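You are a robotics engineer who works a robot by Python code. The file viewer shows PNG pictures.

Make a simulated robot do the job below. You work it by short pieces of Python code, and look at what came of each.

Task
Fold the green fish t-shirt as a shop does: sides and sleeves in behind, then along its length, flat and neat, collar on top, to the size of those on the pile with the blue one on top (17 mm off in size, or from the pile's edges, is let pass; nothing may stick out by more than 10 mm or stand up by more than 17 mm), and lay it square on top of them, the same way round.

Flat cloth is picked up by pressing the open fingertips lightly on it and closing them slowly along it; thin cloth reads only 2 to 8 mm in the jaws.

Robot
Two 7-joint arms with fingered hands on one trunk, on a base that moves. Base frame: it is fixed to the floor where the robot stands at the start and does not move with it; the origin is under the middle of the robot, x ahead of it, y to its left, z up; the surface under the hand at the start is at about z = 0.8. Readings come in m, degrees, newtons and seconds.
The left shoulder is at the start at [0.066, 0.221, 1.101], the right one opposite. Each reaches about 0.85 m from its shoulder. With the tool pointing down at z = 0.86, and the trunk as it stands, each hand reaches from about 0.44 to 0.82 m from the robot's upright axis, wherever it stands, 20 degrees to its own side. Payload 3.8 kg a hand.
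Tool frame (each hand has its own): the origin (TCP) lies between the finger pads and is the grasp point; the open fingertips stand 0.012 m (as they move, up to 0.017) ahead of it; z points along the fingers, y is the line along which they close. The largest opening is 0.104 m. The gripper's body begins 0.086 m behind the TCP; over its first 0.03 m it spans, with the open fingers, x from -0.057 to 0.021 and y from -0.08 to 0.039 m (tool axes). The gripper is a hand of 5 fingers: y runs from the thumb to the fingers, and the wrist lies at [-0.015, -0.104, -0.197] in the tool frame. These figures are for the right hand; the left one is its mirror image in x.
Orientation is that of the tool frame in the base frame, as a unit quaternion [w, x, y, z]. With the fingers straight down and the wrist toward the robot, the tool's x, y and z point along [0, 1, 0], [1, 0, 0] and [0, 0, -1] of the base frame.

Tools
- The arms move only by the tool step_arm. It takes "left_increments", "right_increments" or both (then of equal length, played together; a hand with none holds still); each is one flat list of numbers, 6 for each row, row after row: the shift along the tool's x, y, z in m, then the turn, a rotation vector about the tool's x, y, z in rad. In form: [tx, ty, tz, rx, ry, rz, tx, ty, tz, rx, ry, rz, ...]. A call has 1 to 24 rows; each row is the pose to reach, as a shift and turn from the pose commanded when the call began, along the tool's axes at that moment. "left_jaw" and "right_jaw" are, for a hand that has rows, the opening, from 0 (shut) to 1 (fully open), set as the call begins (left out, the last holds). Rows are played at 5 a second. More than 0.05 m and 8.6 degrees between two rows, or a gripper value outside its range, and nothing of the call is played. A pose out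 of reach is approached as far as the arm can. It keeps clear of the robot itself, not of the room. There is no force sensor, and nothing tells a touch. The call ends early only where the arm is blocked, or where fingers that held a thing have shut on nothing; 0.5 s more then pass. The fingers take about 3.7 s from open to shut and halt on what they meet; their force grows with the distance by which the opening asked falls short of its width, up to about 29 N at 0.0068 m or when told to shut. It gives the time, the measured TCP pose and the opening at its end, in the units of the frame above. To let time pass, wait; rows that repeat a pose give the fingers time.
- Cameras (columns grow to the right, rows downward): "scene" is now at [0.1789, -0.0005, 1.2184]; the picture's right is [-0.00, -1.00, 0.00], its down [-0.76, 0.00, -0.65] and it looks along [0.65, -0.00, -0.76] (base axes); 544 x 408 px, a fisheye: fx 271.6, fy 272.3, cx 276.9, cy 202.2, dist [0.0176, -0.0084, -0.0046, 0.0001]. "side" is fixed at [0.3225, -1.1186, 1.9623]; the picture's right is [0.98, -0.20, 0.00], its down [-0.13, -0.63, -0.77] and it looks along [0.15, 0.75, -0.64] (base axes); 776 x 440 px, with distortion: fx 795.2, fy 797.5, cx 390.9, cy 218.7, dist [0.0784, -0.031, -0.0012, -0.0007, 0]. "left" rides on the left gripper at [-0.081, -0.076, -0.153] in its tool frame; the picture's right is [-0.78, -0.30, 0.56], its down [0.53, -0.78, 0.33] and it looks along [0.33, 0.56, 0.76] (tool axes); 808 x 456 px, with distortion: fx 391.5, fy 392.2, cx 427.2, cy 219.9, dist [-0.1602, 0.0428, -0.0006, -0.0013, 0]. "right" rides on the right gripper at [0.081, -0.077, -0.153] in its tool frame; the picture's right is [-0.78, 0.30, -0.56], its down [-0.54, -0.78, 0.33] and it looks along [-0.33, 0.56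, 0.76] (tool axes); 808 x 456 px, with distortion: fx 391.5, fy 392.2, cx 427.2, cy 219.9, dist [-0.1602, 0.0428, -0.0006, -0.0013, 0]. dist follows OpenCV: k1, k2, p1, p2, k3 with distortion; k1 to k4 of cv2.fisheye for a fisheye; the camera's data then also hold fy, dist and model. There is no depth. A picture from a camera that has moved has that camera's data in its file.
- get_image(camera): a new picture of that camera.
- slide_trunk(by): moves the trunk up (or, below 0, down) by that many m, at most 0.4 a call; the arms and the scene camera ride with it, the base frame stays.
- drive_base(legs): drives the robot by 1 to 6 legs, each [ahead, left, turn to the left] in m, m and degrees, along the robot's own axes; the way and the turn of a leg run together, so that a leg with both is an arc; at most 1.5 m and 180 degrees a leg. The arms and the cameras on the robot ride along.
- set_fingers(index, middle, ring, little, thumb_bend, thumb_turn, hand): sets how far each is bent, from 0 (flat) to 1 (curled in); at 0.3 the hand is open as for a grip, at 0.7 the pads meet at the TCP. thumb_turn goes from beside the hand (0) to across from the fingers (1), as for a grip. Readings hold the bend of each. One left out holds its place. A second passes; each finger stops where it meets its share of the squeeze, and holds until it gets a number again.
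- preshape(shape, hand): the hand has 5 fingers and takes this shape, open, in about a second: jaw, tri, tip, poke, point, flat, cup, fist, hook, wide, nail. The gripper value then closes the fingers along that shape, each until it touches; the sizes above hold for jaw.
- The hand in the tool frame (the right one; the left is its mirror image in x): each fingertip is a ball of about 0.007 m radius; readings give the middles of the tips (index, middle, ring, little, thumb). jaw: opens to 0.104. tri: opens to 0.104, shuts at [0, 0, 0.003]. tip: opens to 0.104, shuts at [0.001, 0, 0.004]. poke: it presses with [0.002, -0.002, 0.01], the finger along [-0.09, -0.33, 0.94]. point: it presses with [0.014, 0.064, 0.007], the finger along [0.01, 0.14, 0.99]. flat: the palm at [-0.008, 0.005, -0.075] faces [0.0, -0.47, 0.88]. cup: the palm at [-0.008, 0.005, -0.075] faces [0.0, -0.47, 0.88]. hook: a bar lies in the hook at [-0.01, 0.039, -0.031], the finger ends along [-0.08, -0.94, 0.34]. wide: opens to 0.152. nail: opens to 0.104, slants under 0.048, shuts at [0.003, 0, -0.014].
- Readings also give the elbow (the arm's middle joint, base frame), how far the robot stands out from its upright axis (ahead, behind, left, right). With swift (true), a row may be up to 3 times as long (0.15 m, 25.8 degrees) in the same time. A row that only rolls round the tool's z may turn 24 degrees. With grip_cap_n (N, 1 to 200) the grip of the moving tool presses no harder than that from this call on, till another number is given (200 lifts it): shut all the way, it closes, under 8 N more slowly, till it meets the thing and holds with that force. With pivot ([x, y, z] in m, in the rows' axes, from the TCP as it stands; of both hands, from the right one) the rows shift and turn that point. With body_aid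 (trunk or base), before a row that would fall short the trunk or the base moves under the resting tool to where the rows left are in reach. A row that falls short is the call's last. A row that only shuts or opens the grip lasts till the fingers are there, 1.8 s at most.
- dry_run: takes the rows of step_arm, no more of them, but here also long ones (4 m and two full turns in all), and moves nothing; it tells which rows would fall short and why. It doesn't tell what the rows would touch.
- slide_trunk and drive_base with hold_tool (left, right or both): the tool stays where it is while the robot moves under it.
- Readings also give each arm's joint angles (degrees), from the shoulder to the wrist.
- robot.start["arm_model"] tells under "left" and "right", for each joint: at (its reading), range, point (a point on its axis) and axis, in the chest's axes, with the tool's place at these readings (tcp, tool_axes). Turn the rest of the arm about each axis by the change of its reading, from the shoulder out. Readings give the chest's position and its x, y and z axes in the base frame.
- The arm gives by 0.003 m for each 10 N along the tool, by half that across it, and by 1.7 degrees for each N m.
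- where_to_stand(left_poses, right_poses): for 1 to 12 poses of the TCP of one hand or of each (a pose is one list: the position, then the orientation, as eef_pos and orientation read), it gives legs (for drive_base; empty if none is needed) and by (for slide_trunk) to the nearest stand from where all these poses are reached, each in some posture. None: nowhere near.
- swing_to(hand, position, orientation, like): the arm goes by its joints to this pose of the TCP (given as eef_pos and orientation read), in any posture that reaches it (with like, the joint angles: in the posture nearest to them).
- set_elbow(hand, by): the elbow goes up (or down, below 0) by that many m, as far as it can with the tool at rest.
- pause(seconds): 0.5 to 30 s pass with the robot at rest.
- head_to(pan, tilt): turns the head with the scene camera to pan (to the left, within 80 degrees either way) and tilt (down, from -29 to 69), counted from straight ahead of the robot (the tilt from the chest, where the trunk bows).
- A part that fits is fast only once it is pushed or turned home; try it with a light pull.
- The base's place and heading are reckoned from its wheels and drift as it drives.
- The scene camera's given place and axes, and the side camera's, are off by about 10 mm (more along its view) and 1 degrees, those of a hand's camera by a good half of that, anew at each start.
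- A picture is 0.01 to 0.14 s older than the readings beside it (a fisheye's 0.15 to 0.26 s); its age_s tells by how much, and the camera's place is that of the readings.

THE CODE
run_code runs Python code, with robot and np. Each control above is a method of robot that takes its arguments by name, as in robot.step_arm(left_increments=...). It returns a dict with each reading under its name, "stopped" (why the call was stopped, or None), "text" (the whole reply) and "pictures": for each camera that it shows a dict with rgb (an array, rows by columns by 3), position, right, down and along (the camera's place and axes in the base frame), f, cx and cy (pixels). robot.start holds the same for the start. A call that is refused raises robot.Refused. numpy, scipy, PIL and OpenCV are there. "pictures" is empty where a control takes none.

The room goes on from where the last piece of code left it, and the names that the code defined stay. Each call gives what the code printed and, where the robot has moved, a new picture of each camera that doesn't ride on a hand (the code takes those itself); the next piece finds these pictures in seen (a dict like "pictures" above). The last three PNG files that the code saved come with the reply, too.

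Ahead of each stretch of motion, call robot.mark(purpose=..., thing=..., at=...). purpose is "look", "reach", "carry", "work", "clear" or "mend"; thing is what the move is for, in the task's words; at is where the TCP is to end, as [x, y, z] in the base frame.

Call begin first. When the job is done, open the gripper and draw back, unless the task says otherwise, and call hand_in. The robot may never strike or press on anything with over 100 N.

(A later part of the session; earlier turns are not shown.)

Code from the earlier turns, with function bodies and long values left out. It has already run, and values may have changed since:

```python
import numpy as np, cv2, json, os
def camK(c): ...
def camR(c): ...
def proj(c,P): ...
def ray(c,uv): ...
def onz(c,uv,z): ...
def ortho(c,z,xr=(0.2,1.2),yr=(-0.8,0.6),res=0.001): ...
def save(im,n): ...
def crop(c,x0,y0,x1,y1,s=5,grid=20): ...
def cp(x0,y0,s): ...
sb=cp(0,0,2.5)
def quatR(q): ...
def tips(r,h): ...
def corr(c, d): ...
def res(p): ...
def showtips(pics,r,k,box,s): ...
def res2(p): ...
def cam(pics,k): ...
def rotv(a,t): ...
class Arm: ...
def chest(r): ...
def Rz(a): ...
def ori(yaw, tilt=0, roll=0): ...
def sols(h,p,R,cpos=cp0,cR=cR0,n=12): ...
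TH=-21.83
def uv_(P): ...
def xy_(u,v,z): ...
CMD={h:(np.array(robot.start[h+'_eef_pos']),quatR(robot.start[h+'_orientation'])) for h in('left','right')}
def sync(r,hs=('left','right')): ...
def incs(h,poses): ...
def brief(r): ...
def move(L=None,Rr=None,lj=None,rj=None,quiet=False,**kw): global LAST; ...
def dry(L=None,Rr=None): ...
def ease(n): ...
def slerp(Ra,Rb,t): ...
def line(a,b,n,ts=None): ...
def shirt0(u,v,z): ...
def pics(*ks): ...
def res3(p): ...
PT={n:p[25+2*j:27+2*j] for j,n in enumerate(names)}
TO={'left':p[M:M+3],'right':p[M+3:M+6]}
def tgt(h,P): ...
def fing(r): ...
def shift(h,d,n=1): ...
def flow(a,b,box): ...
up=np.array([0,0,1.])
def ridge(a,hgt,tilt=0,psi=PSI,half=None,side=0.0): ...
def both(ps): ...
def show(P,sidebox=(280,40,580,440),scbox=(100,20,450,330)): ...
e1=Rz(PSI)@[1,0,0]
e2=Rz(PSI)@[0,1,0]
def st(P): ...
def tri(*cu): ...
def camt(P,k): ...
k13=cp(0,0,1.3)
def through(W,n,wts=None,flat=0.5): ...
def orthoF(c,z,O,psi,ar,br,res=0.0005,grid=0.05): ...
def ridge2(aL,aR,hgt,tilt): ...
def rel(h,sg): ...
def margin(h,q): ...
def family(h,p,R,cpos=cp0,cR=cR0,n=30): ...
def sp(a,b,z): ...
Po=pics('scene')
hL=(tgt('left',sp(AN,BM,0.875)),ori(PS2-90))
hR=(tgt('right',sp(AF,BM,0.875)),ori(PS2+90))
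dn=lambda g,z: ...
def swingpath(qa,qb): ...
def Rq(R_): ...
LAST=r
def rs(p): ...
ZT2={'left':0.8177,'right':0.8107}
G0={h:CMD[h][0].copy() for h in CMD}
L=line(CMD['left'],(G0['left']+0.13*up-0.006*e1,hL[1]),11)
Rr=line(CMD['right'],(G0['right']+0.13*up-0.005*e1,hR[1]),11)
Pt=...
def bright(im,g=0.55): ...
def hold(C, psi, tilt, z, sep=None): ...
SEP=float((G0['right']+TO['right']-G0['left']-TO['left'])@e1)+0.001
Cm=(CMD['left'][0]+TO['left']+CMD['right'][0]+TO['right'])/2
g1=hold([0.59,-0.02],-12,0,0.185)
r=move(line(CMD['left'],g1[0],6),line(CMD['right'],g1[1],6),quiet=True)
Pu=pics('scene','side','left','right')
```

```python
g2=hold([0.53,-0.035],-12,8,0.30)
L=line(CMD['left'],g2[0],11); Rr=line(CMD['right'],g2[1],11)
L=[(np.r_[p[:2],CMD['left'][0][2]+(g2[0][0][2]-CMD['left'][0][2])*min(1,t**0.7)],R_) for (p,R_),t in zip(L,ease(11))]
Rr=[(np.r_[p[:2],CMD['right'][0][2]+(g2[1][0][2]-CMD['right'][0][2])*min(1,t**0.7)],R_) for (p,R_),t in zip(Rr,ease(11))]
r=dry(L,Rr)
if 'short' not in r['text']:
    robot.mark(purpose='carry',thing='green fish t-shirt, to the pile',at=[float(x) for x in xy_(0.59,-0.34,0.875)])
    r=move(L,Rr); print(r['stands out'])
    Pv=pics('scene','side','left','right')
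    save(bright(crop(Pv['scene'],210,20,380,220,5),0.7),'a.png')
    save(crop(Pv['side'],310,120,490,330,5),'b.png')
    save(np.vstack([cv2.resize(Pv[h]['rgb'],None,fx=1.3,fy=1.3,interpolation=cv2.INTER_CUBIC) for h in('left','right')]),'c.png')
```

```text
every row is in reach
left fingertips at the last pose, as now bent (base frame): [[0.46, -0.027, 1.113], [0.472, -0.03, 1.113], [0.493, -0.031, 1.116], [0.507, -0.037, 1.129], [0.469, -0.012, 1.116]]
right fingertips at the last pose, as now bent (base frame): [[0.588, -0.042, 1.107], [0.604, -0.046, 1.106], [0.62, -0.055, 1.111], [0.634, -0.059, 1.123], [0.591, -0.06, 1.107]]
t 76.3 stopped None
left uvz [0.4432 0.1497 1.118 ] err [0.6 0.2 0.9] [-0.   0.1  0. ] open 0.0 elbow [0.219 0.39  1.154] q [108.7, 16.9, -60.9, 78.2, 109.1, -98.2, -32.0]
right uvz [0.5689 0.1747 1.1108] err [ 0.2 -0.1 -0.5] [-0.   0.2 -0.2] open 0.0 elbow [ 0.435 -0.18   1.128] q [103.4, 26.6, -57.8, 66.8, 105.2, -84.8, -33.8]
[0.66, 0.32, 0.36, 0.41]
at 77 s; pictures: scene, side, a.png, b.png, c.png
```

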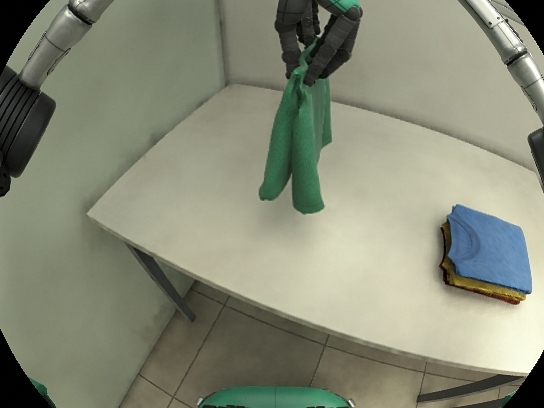

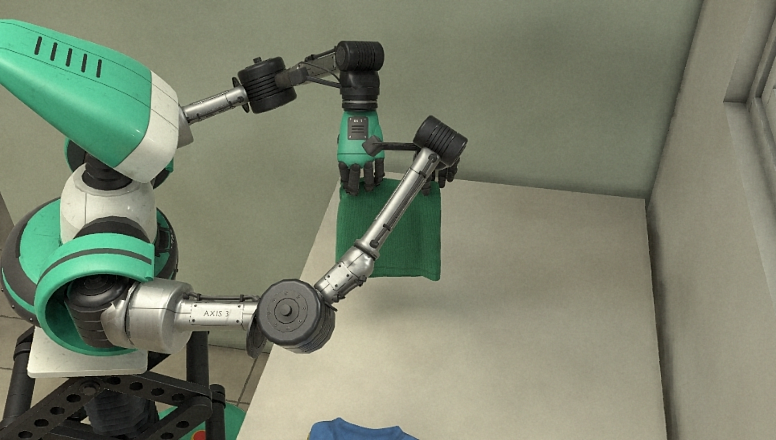

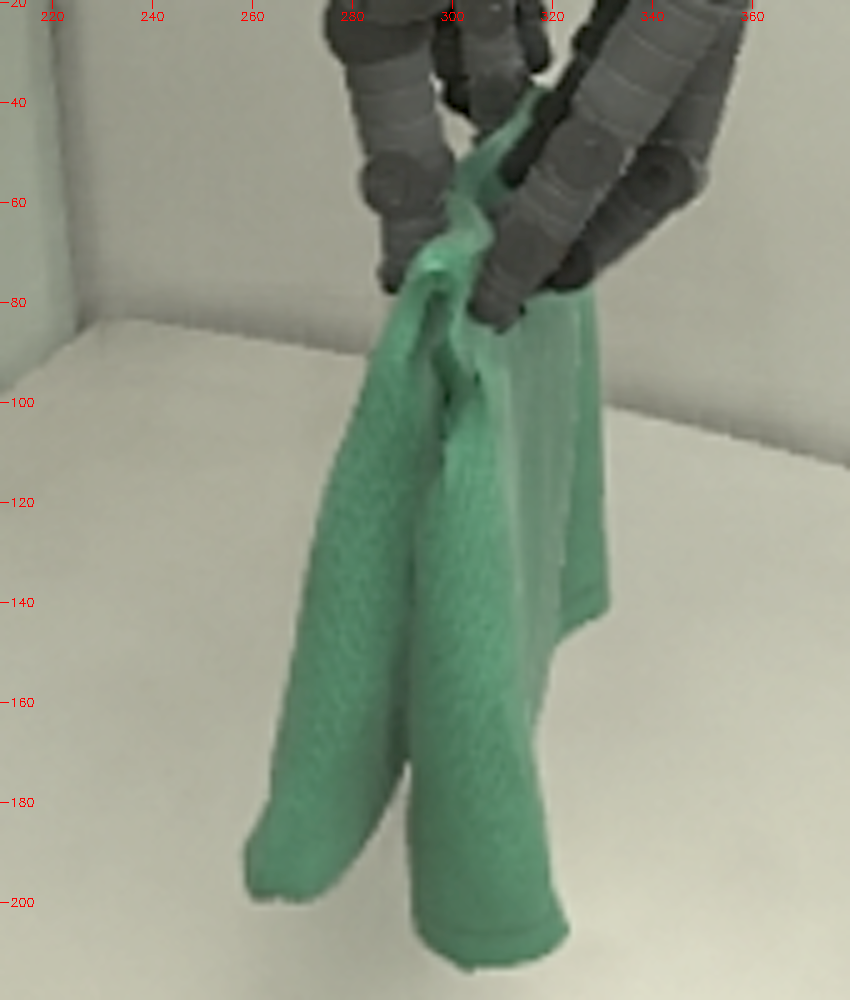

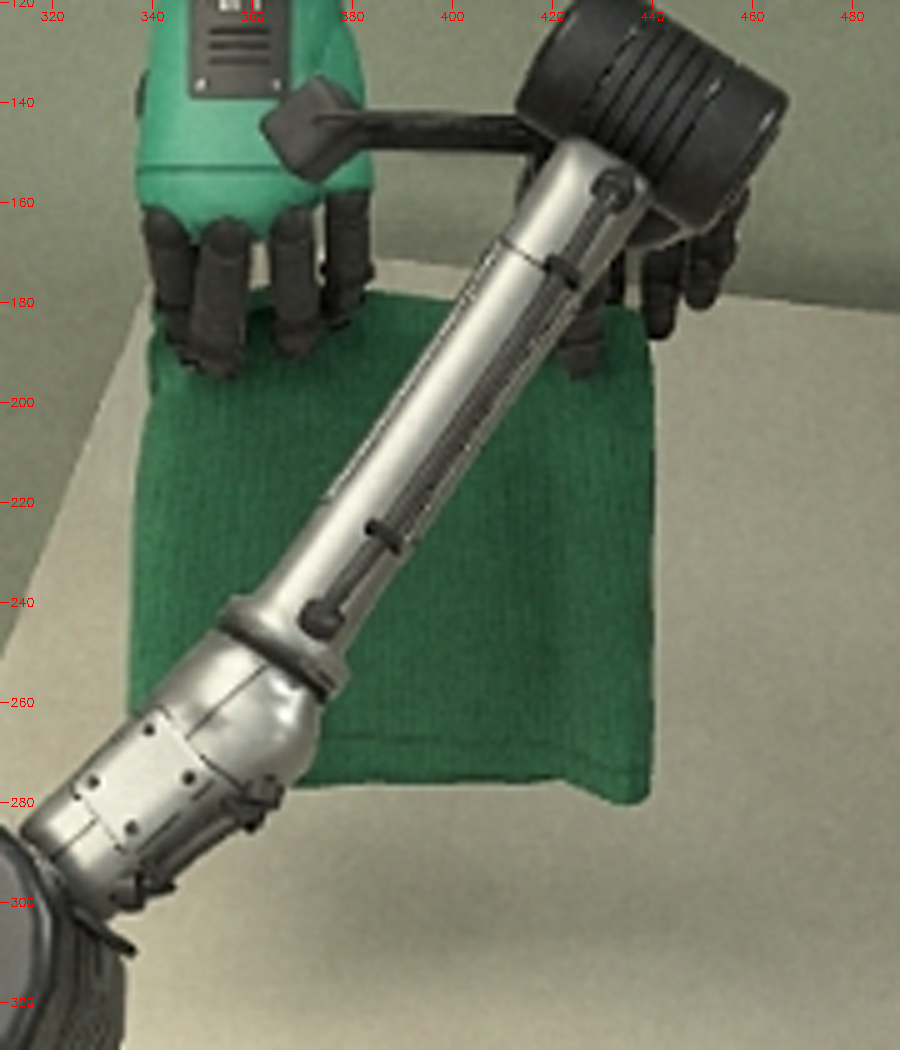

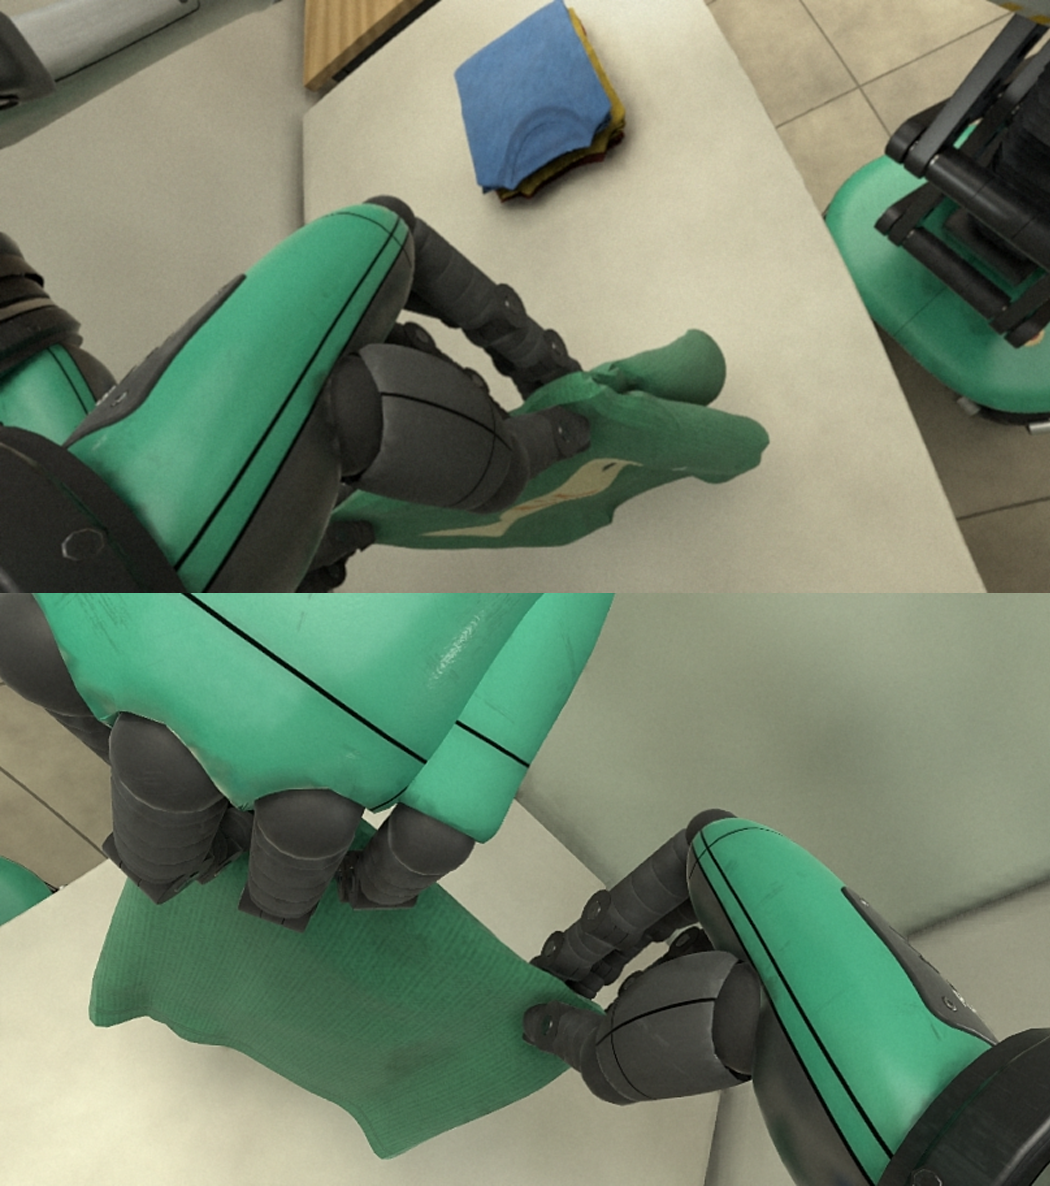

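```python
s5=cp(210,20,5); d5=cp(310,120,5); kr=lambda X,Y:k13(X,Y-593)
HC=(CMD['left'][0]+TO['left']+CMD['right'][0]+TO['right'])/2
def relH(X): return np.round([(X-HC)@e1,(X-HC)@e2,X[2]-HC[2]],4)
for n,vs in(('hem near outer',(('scene',s5(570,930)),('right',kr(92,1022)),('left',k13(692,329)))),
            ('hem far outer',(('scene',s5(610,608)),('right',kr(383,1158)),('side',d5(640,803)))),
            ('collar near',(('scene',s5(245,860)),('left',k13(722,484)))),
            ('notch',(('scene',s5(255,900)),('left',k13(768,445))))):
    X,e=tri(*[(camt(Pv,k),uv) for k,uv in vs]); print(n,relH(X),round(e,4))
def emul(ur,vr,phi,path):
    hd=TH+phi; O=xy_(ur,vr,0); out=[]
    for v,z,t in path:
        Cw=xy_(0.525,v,0); Cb=Rz(-hd)@(Cw-O)+[-0.0006,0.0021,0]
        out.append(hold(Cb,-phi,t,z))
    return both(out)
path=[(-0.13,0.30,12),(-0.13,0.245,15),(-0.20,0.205,28),(-0.27,0.145,38),(-0.315,0.09,42),(-0.337,0.062,42),(-0.38,0.075,42),(-0.40,0.15,25)]
for phi in(0,10):
    for vr in(-0.2,-0.26,-0.32,-0.38):
        L,Rr=emul(0,vr-0.09*phi/10*0,phi,path); print('phi',phi,'vr',vr)
        r=robot.dry_run(left_increments=incs('left',L),right_increments=incs('right',Rr)); print('   ',[l[:170] for l in r['text'].split('\n') if 'fingertips' not in l])
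save(crop(Pv['left'],330,0,500,170,7),'a.png')
```

```text
hem near outer [-0.0892 -0.0463 -0.182 ] 0.0015
hem far outer [ 0.0885 -0.0454 -0.1891] 0.0027
collar near [-0.0518  0.0575 -0.2134] 0.0036
notch [-0.096   0.0448 -0.1837] 0.0001
phi 0 vr -0.2
    ['left hand would fall short: row 7 (row 7: joint 2 at its end (1 is at the shoulder); short by 0.023 m and 0.0 degrees; another posture of the arm reaches the last pose; w']
phi 0 vr -0.26
    ['every row is in reach']
phi 0 vr -0.32
    ['right hand would fall short: row 1 (row 1: the arm is stretched; short by 0.009 m and 0.0 degrees; another posture of the arm reaches the last pose; with body_aid the rob']
phi 0 vr -0.38
    ['right hand would fall short: row 1, 2 (row 1: the arm is stretched; short by 0.064 m and 3.0 degrees; another posture of the arm reaches the last pose; with body_aid the ']
phi 10 vr -0.2
    ['left hand would fall short: row 5, 6, 7, 8 (row 5: joint 2 at its end (1 is at the shoulder); short by 0.027 m and 2.0 degrees; no clear posture reaches the last pose fro']
phi 10 vr -0.26
    ['left hand would fall short: row 7, 8 (row 7: joint 2 at its end (1 is at the shoulder); short by 0.028 m and 0.0 degrees; another posture of the arm reaches the last pose']
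phi 10 vr -0.32
    ['every row is in reach']
phi 10 vr -0.38
    ['every row is in reach']
at 77 s; pictures: scene, side, a.png
```

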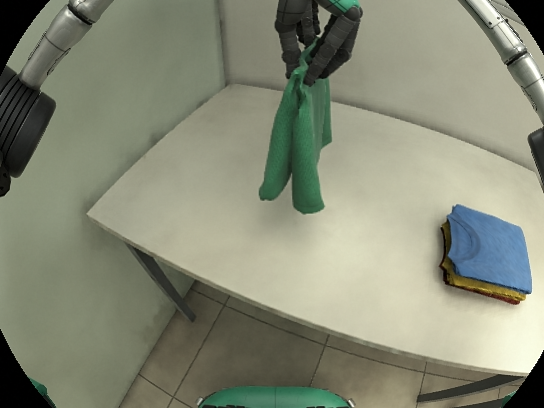

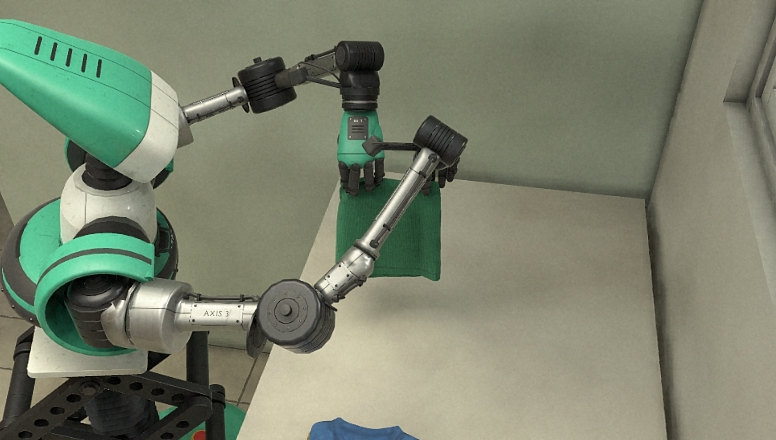

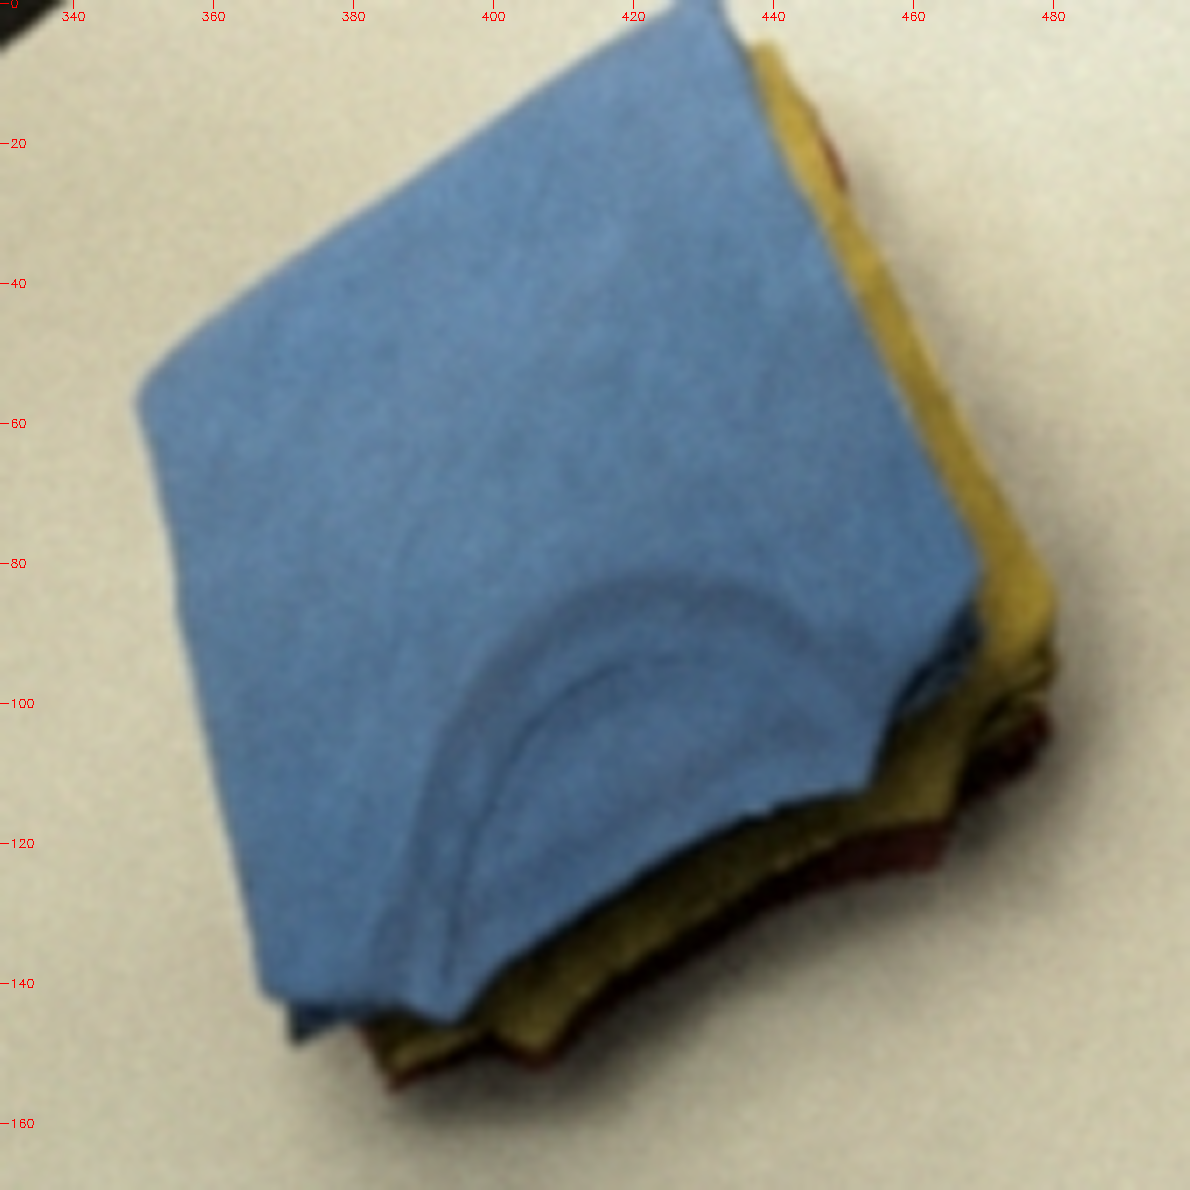

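```python
RB0=LAST['robot x, y, heading']; CB={h:(CMD[h][0].copy(),CMD[h][1].copy()) for h in CMD}; rb=LAST
r=robot.drive_base(legs=[[-0.103,-0.313,-11.8]]); LAST=r
print(r['stopped'],r['robot x, y, heading'],uv_(np.array(r['robot x, y, heading'][:2])),r['chest position'],r['chest axes'])
for h in CMD:
    # the commanded pose rides with the base: keep its small offset from the reading
    Rm0=quatR(rb[h+'_orientation']); Rm1=quatR(r[h+'_orientation']); D=Rm1@Rm0.T
    CMD[h]=(np.array(r[h+'_eef_pos'])+D@(CB[h][0]-np.array(rb[h+'_eef_pos'])),D@CB[h][1])
brief(r)
Pw=pics('scene','side','left','right'); Rw=r
save(cv2.resize(Pw['scene']['rgb'],None,fx=2.5,fy=2.5,interpolation=cv2.INTER_CUBIC),'a.png')
save(np.vstack([cv2.resize(Pw[h]['rgb'],None,fx=1.3,fy=1.3,interpolation=cv2.INTER_CUBIC) for h in('left','right')]),'c.png')
```

```text
None [-0.1306, -0.2926, -11.7] [-0.01243038 -0.32018214] [-0.1057, -0.3012, 1.1091] [[0.9601, -0.201, -0.1945], [0.2046, 0.9789, -0.0015], [0.1907, -0.0383, 0.9809]]
t 79.5 stopped None
left uvz [ 0.452  -0.2676  1.1173] err [0.6 0.  0.9] [0.  0.2 0. ] open 0.0 elbow [0.281 0.012 1.154] q [108.7, 16.9, -61.0, 78.2, 109.1, -98.2, -32.0]
right uvz [ 0.5801 -0.2686  1.1103] err [ 0.2 -0.1 -0.5] [ 0.   0.2 -0.2] open 0.0 elbow [ 0.376 -0.59   1.128] q [103.4, 26.5, -57.8, 66.7, 105.1, -84.8, -33.9]
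at 82 s; pictures: scene, side, a.png, c.png
```

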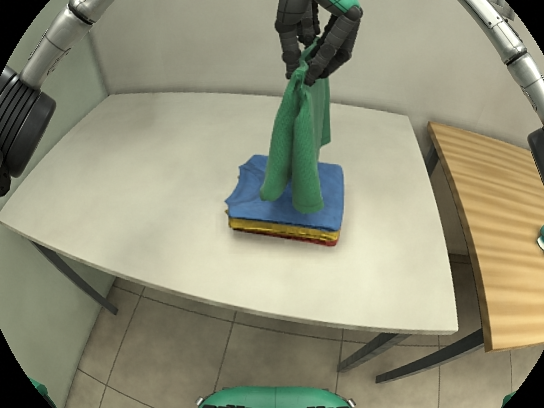

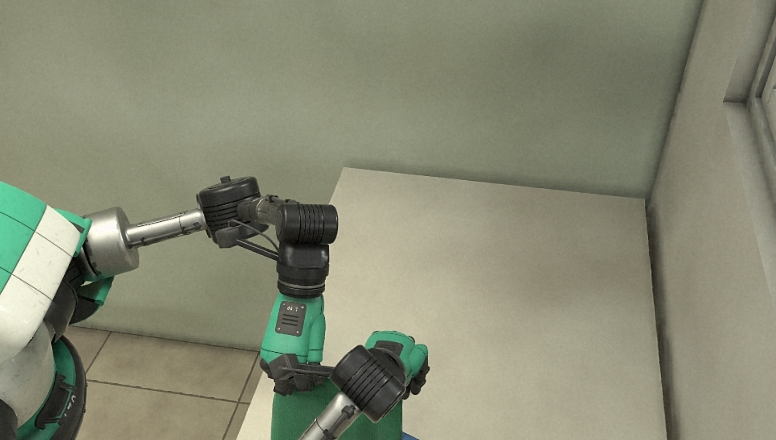

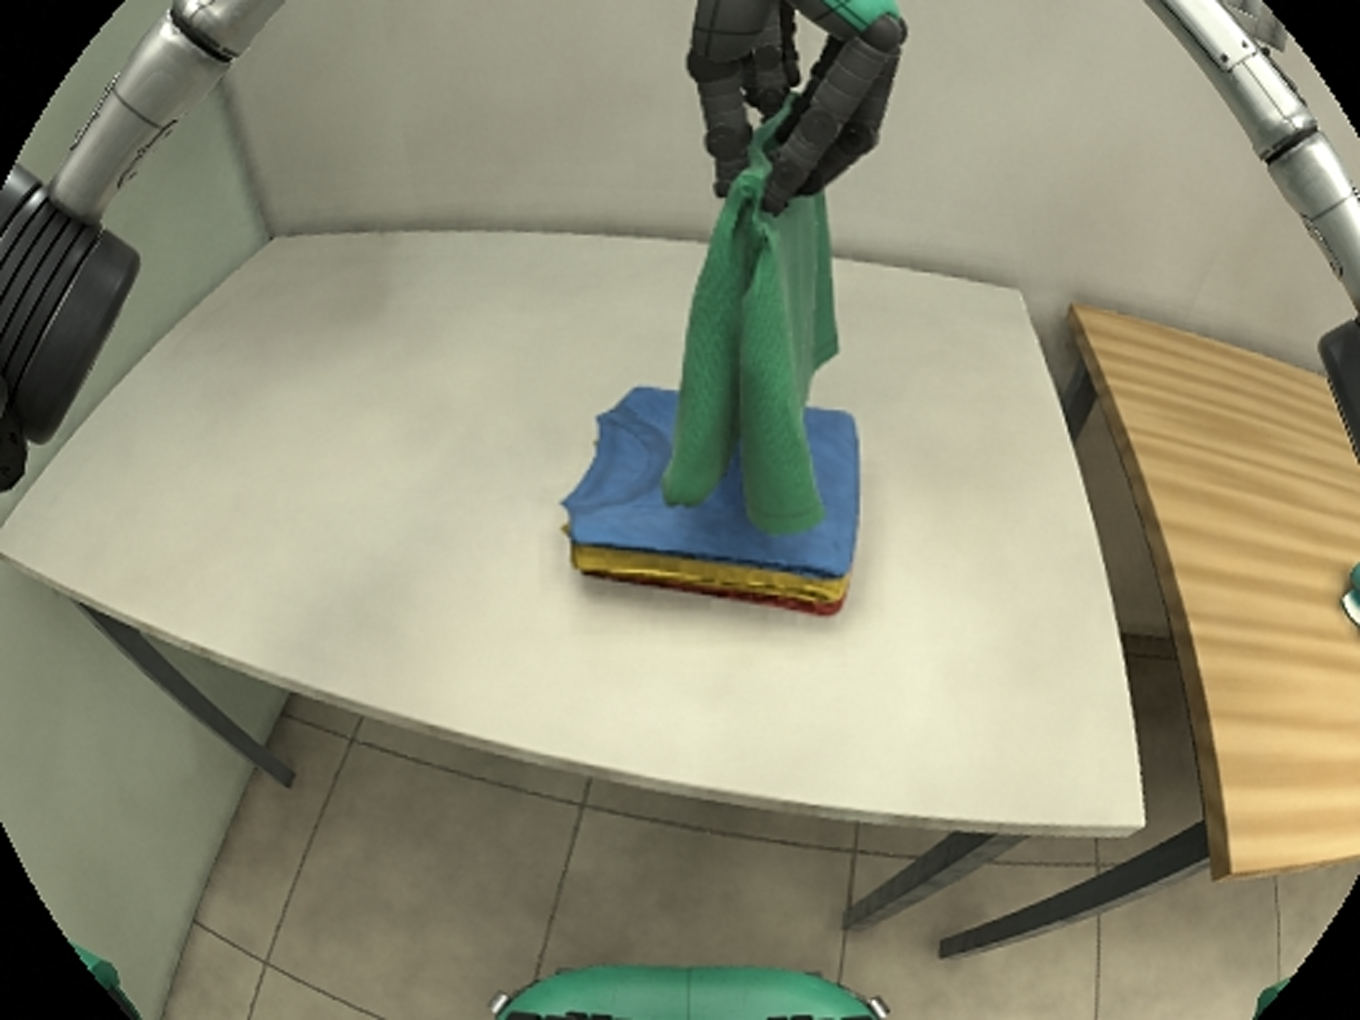

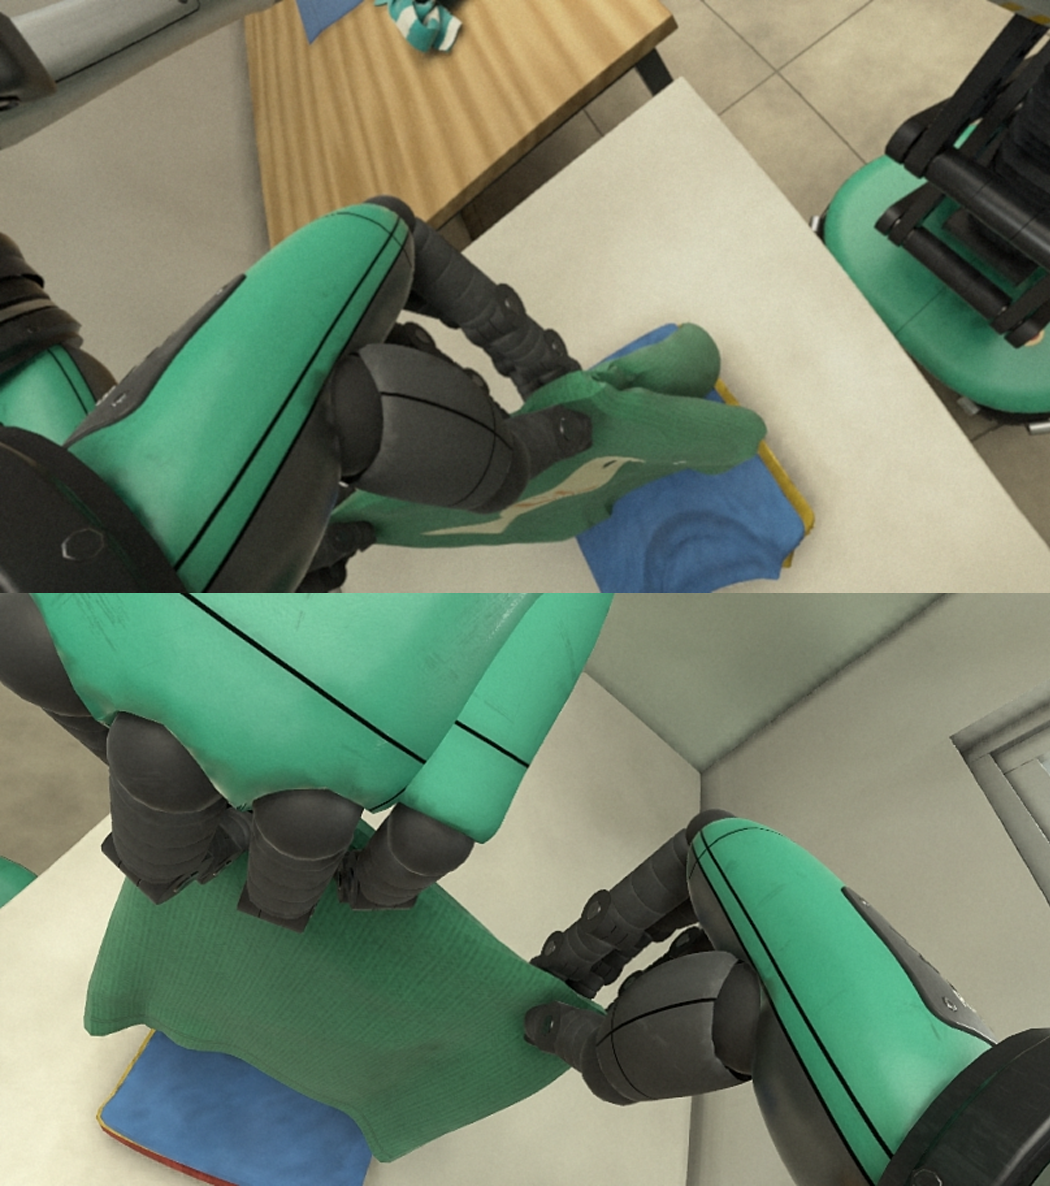

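```python
for h in TO: TO[h]=Rz(-11.7)@TO[h]
ims=[orthoF(camt(Pw,k),0.852,(0,0),TH,(0.39,0.66),(-0.42,-0.08)) for k in('scene','left','right')]
ims.append(orthoF(cam(Po,'scene'),0.852,(0,0),TH,(0.39,0.66),(-0.42,-0.08)))
save(np.vstack([np.hstack(ims[:2]),np.hstack(ims[2:])]),'a.png')
save(crop(Pw['scene'],215,140,355,255,9),'b.png')
print('table corners',uv_(onz(camt(Pw,'scene'),[sb(272,237),sb(1020,290),sb(1145,827),sb(0,545)],0.8)).round(4))
print('left',uv_(onz(camt(Pw,'left'),[k13(681,77)],0.8)).round(4),'right',uv_(onz(camt(Pw,'right'),[kr(700,772)],0.8)).round(4), uv_(PT['TcF']))
```

```text
table corners [[ 1.0263  0.6358  0.8   ]
 [ 1.0158 -0.596   0.8   ]
 [ 0.2975 -0.5932  0.8   ]
 [ 0.3124  0.5997  0.8   ]]
left [[ 0.3027 -0.5876  0.8   ]] right [[1.0237 0.625  0.8   ]] [1.02412005 0.61969106]
at 82 s; pictures: a.png, b.png
```

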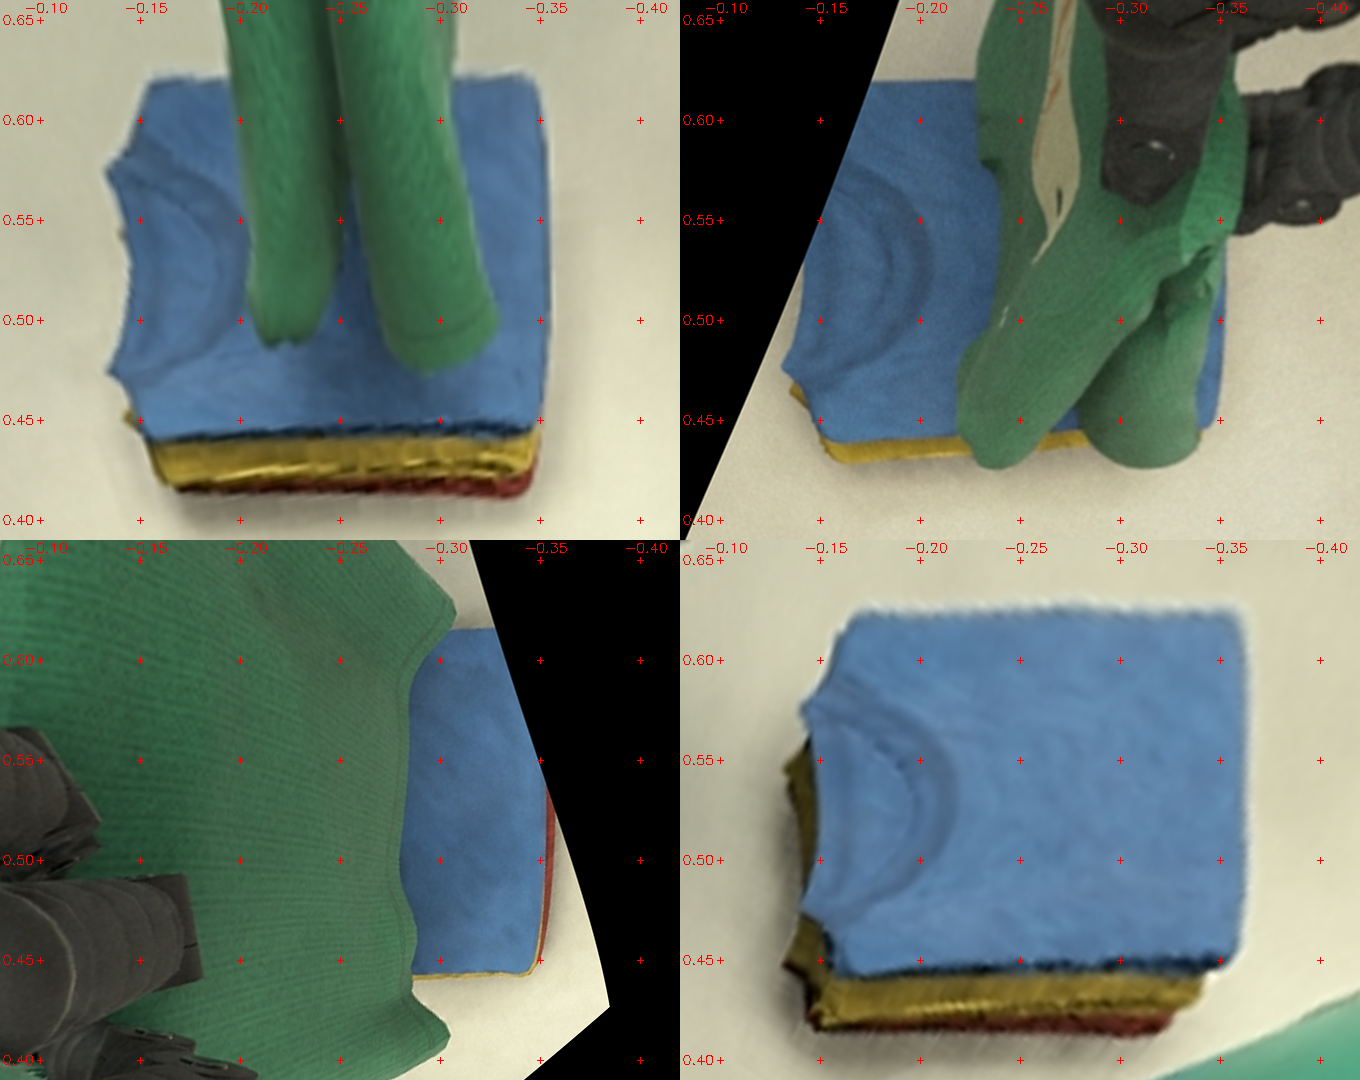

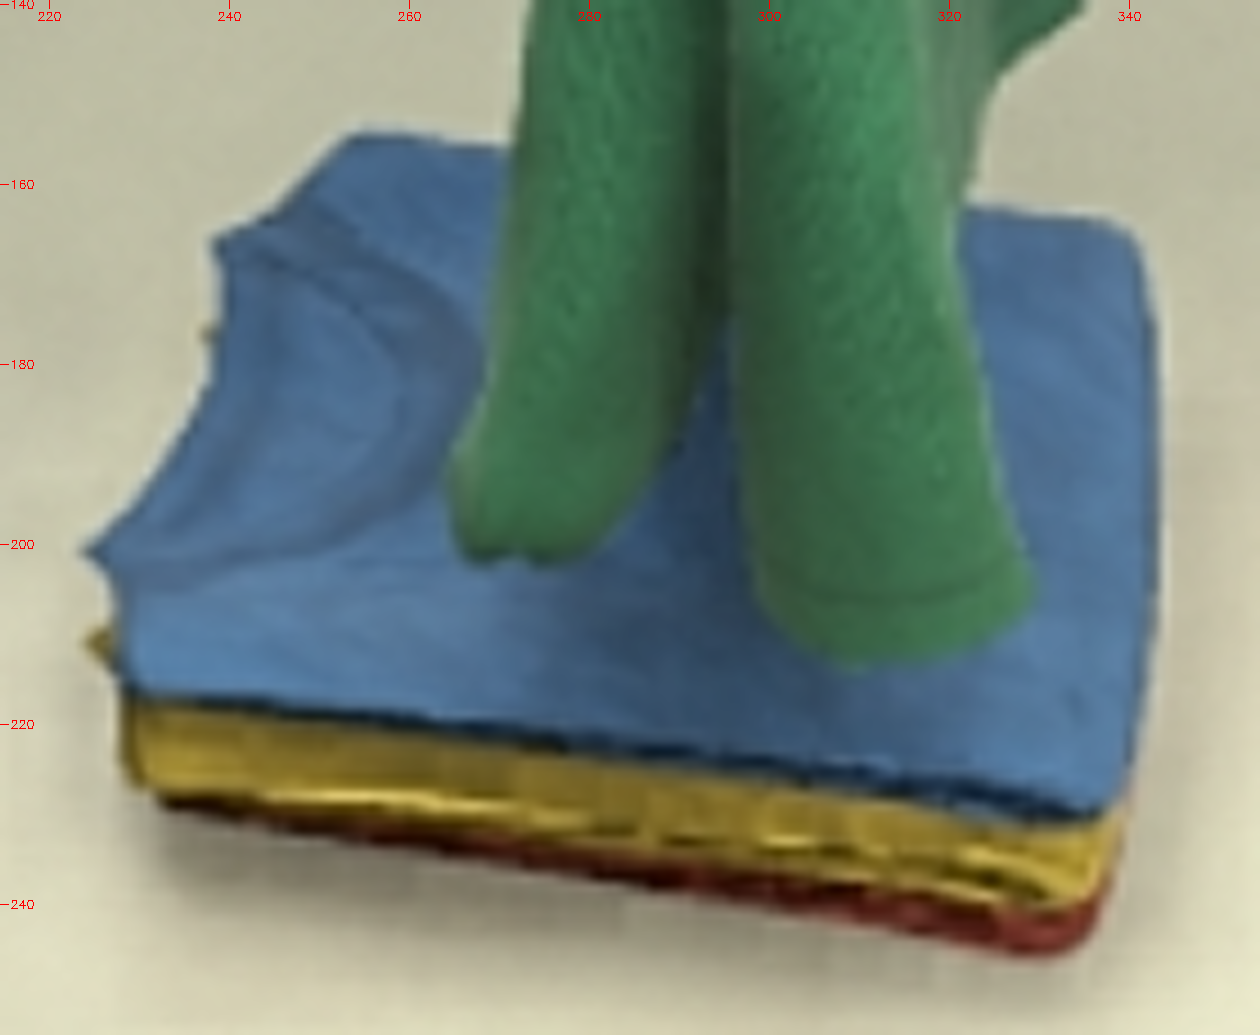

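```python
UC=0.526
def lay(v,z,t,u=None,psi=TH): return hold(xy_(UC if u is None else u,v,0),psi,t,z)
cur=(CMD['left'][0]+TO['left']+CMD['right'][0]+TO['right'])/2; print(uv_(cur))
W=through([(-0.267,0.30,8,0.517),(-0.19,0.292,17,0.522),(-0.14,0.272,24,0.526),(-0.122,0.25,28,0.526)],14,flat=0.1)
ps=[lay(v,z,t,u,TH-1.9*(1-min(1,(i+1)/8))) for i,(v,z,t,u) in enumerate(W)]
L,Rr=both(ps); L2,R2=both([lay(*w) for w in [(-0.12,0.222,28),(-0.2,0.205,33),(-0.27,0.145,40),(-0.315,0.09,42),(-0.34,0.06,42),(-0.38,0.075,42)]])
r=dry(L+L2,Rr+R2)
if 'short' not in r['text']:
    r=move(L,Rr)
    Px=pics('scene','side','left','right')
    save(crop(Px['scene'],140,20,360,260,5),'a.png')
    save(np.vstack([cv2.resize(Px[h]['rgb'],None,fx=1.3,fy=1.3,interpolation=cv2.INTER_CUBIC) for h in('left','right')]),'c.png')
    save(crop(Px['side'],230,220,470,440,4),'b.png')
```

```text
[ 0.51547629 -0.26548979  1.11383215]
every row is in reach
left fingertips at the last pose, as now bent (base frame): [[0.28, -0.526, 0.886], [0.292, -0.531, 0.886], [0.311, -0.538, 0.89], [0.321, -0.553, 0.899], [0.29, -0.516, 0.898]]
right fingertips at the last pose, as now bent (base frame): [[0.4, -0.566, 0.889], [0.416, -0.572, 0.888], [0.43, -0.586, 0.889], [0.44, -0.598, 0.898], [0.402, -0.582, 0.879]]
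t 86.7 stopped None
left uvz [ 0.4619 -0.1274  1.0665] err [-0.6 -1.2  0.9] [-0.   0.3  0.2] open 0.0 elbow [0.246 0.07  1.166] q [113.0, 30.6, -75.4, 83.7, 105.3, -104.9, -41.7]
right uvz [ 0.5902 -0.1254  1.063 ] err [-0.9 -1.9  0.2] [-0.1  0.3 -0.2] open 0.0 elbow [ 0.381 -0.521  1.071] q [91.1, 12.5, -53.3, 59.7, 104.7, -63.2, -43.0]
at 87 s; pictures: scene, side, a.png, c.png, b.png
```

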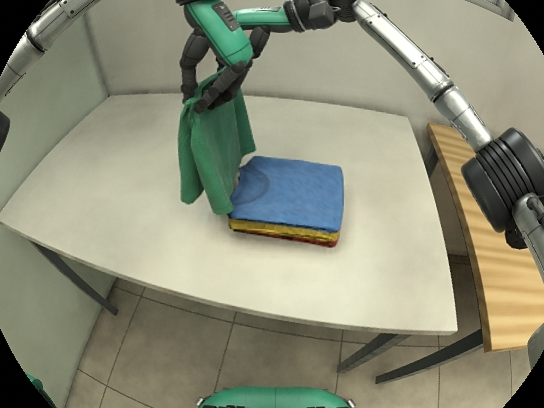

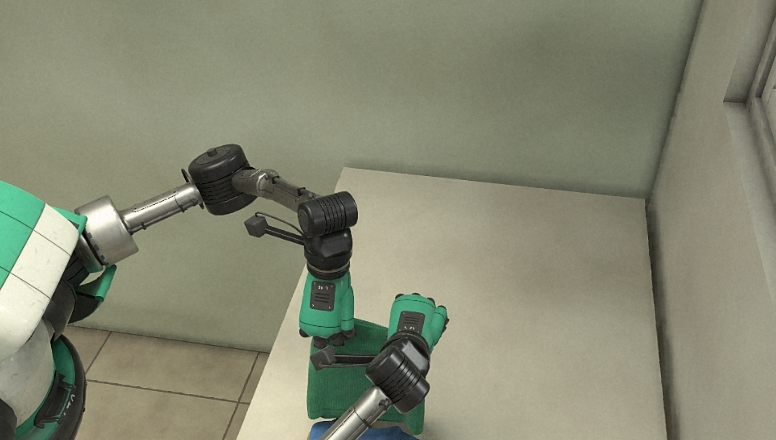

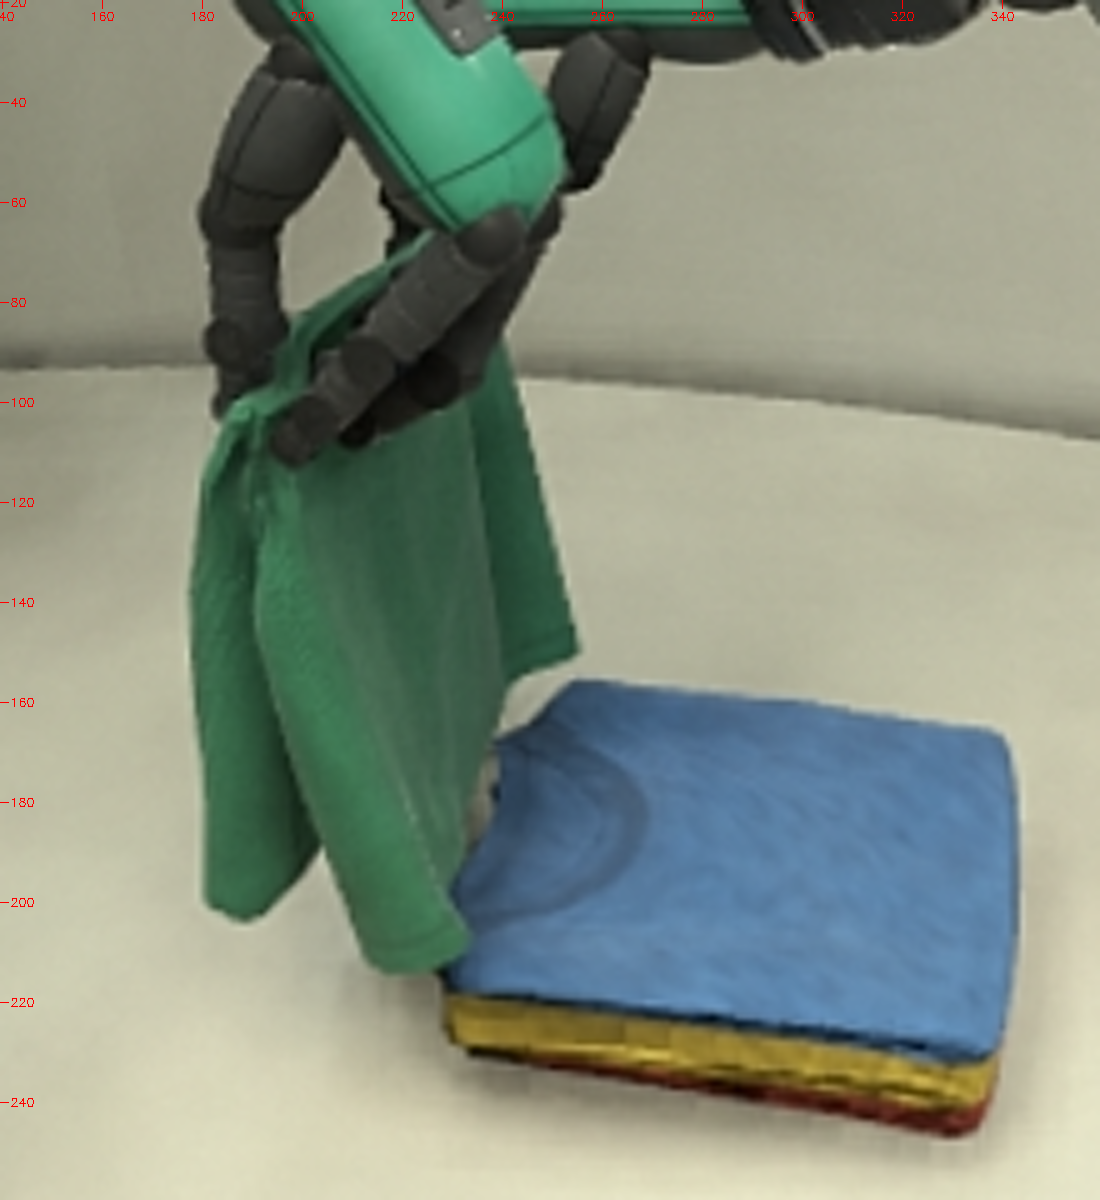

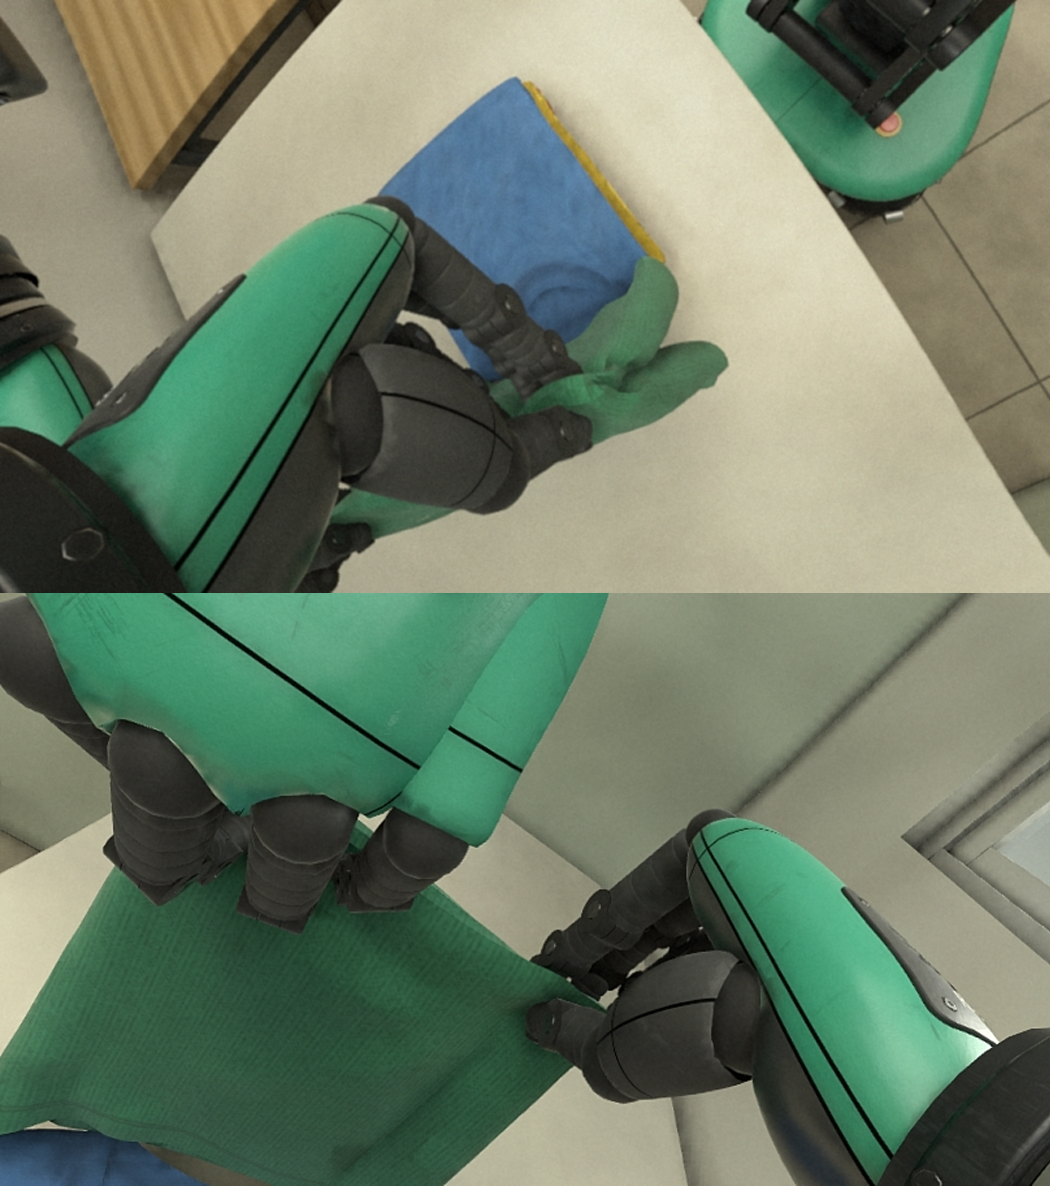

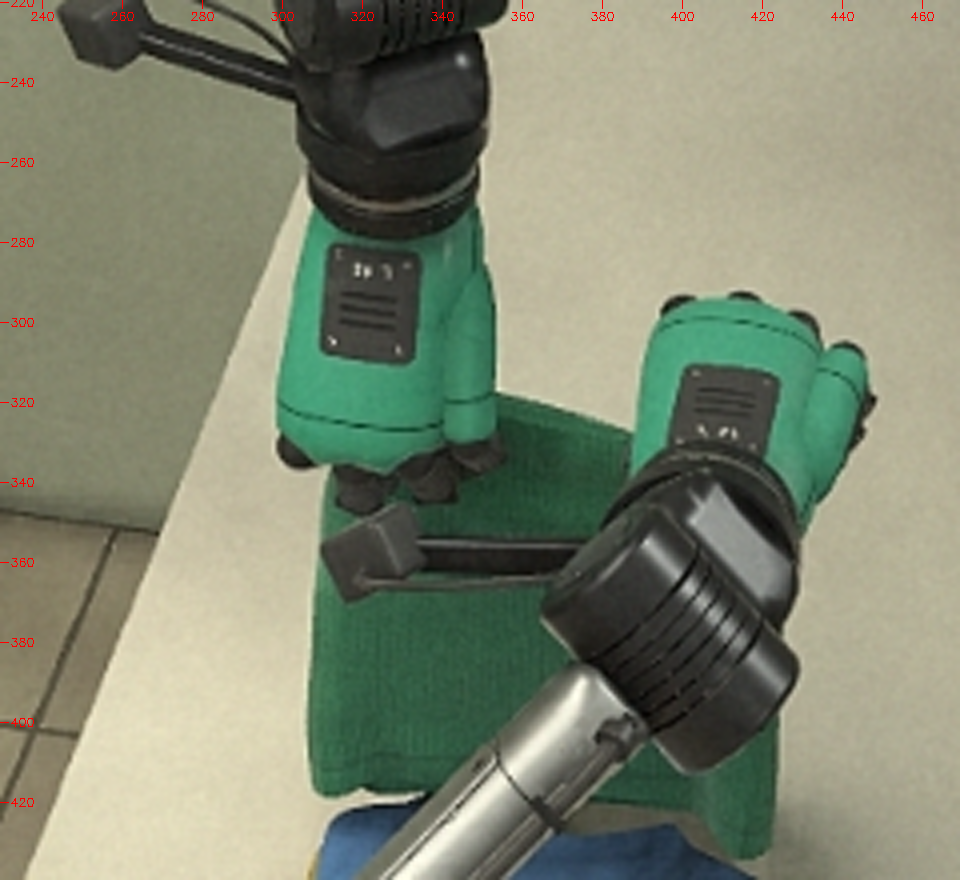

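```python
s5=cp(140,20,5); d4=cp(230,220,4)
for n,vs in(('hem near outer',(('scene',s5(470,938)),('left',k13(641,257)))),
            ('hem near side',(('scene',s5(410,973)),('left',k13(678,300)))),
            ('hem near outer/side cam',(('scene',s5(470,938)),('side',d4(338,797)))),
            ('hem far outer',(('scene',s5(580,651)),('side',d4(748,858)))),
            ('collar half near end',(('scene',s5(245,920)),('left',k13(728,362)))),
            ('blue near-right',(('scene',s5(995,1045)),('left',k13(516,77)))),
            ('blue far collar tip',(('scene',s5(494,742)),('side',d4(672,823))))):
    X,e=tri(*[(camt(Px,k),uv) for k,uv in vs]); print(n,uv_(X).round(4),round(e,4))
print(LAST['robot x, y, heading'],LAST['chest position'],LAST['chest axes'],LAST['head pan, tilt'],Px['scene']['position'],Px['scene']['along'],Pw['scene']['position'],Pw['scene']['along'])
ims=[orthoF(camt(Px,k),0.852,(0,0),TH,(0.39,0.66),(-0.40,-0.06)) for k in('scene','left','right','side')]
save(np.vstack([np.hstack(ims[:2]),np.hstack(ims[2:])]),'a.png')
```

```text
hem near outer [ 0.4381 -0.1649  0.8837] 0.0015
hem near side [ 0.4409 -0.1308  0.8507] 0.0076
hem near outer/side cam [ 0.4421 -0.1656  0.879 ] 0.0013
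hem far outer [ 0.61   -0.1628  0.8752] 0.0011
collar half near end [ 0.4298 -0.0774  0.8819] 0.0066
blue near-right [ 0.446  -0.3455  0.8563] 0.0026
blue far collar tip [ 0.5741 -0.1328  0.8491] 0.0016
[-0.1306, -0.2926, -11.7] [-0.1075, -0.3023, 1.1109] [[0.9608, -0.2009, -0.1912], [0.2047, 0.9788, -0.0001], [0.1872, -0.0391, 0.9815]] [0.1, 37.9] [ 0.0415 -0.3333  1.2218] [ 0.6429 -0.1332 -0.7543] [ 0.0419 -0.3343  1.2196] [ 0.6413 -0.1326 -0.7557]
at 87 s; pictures: a.png
```

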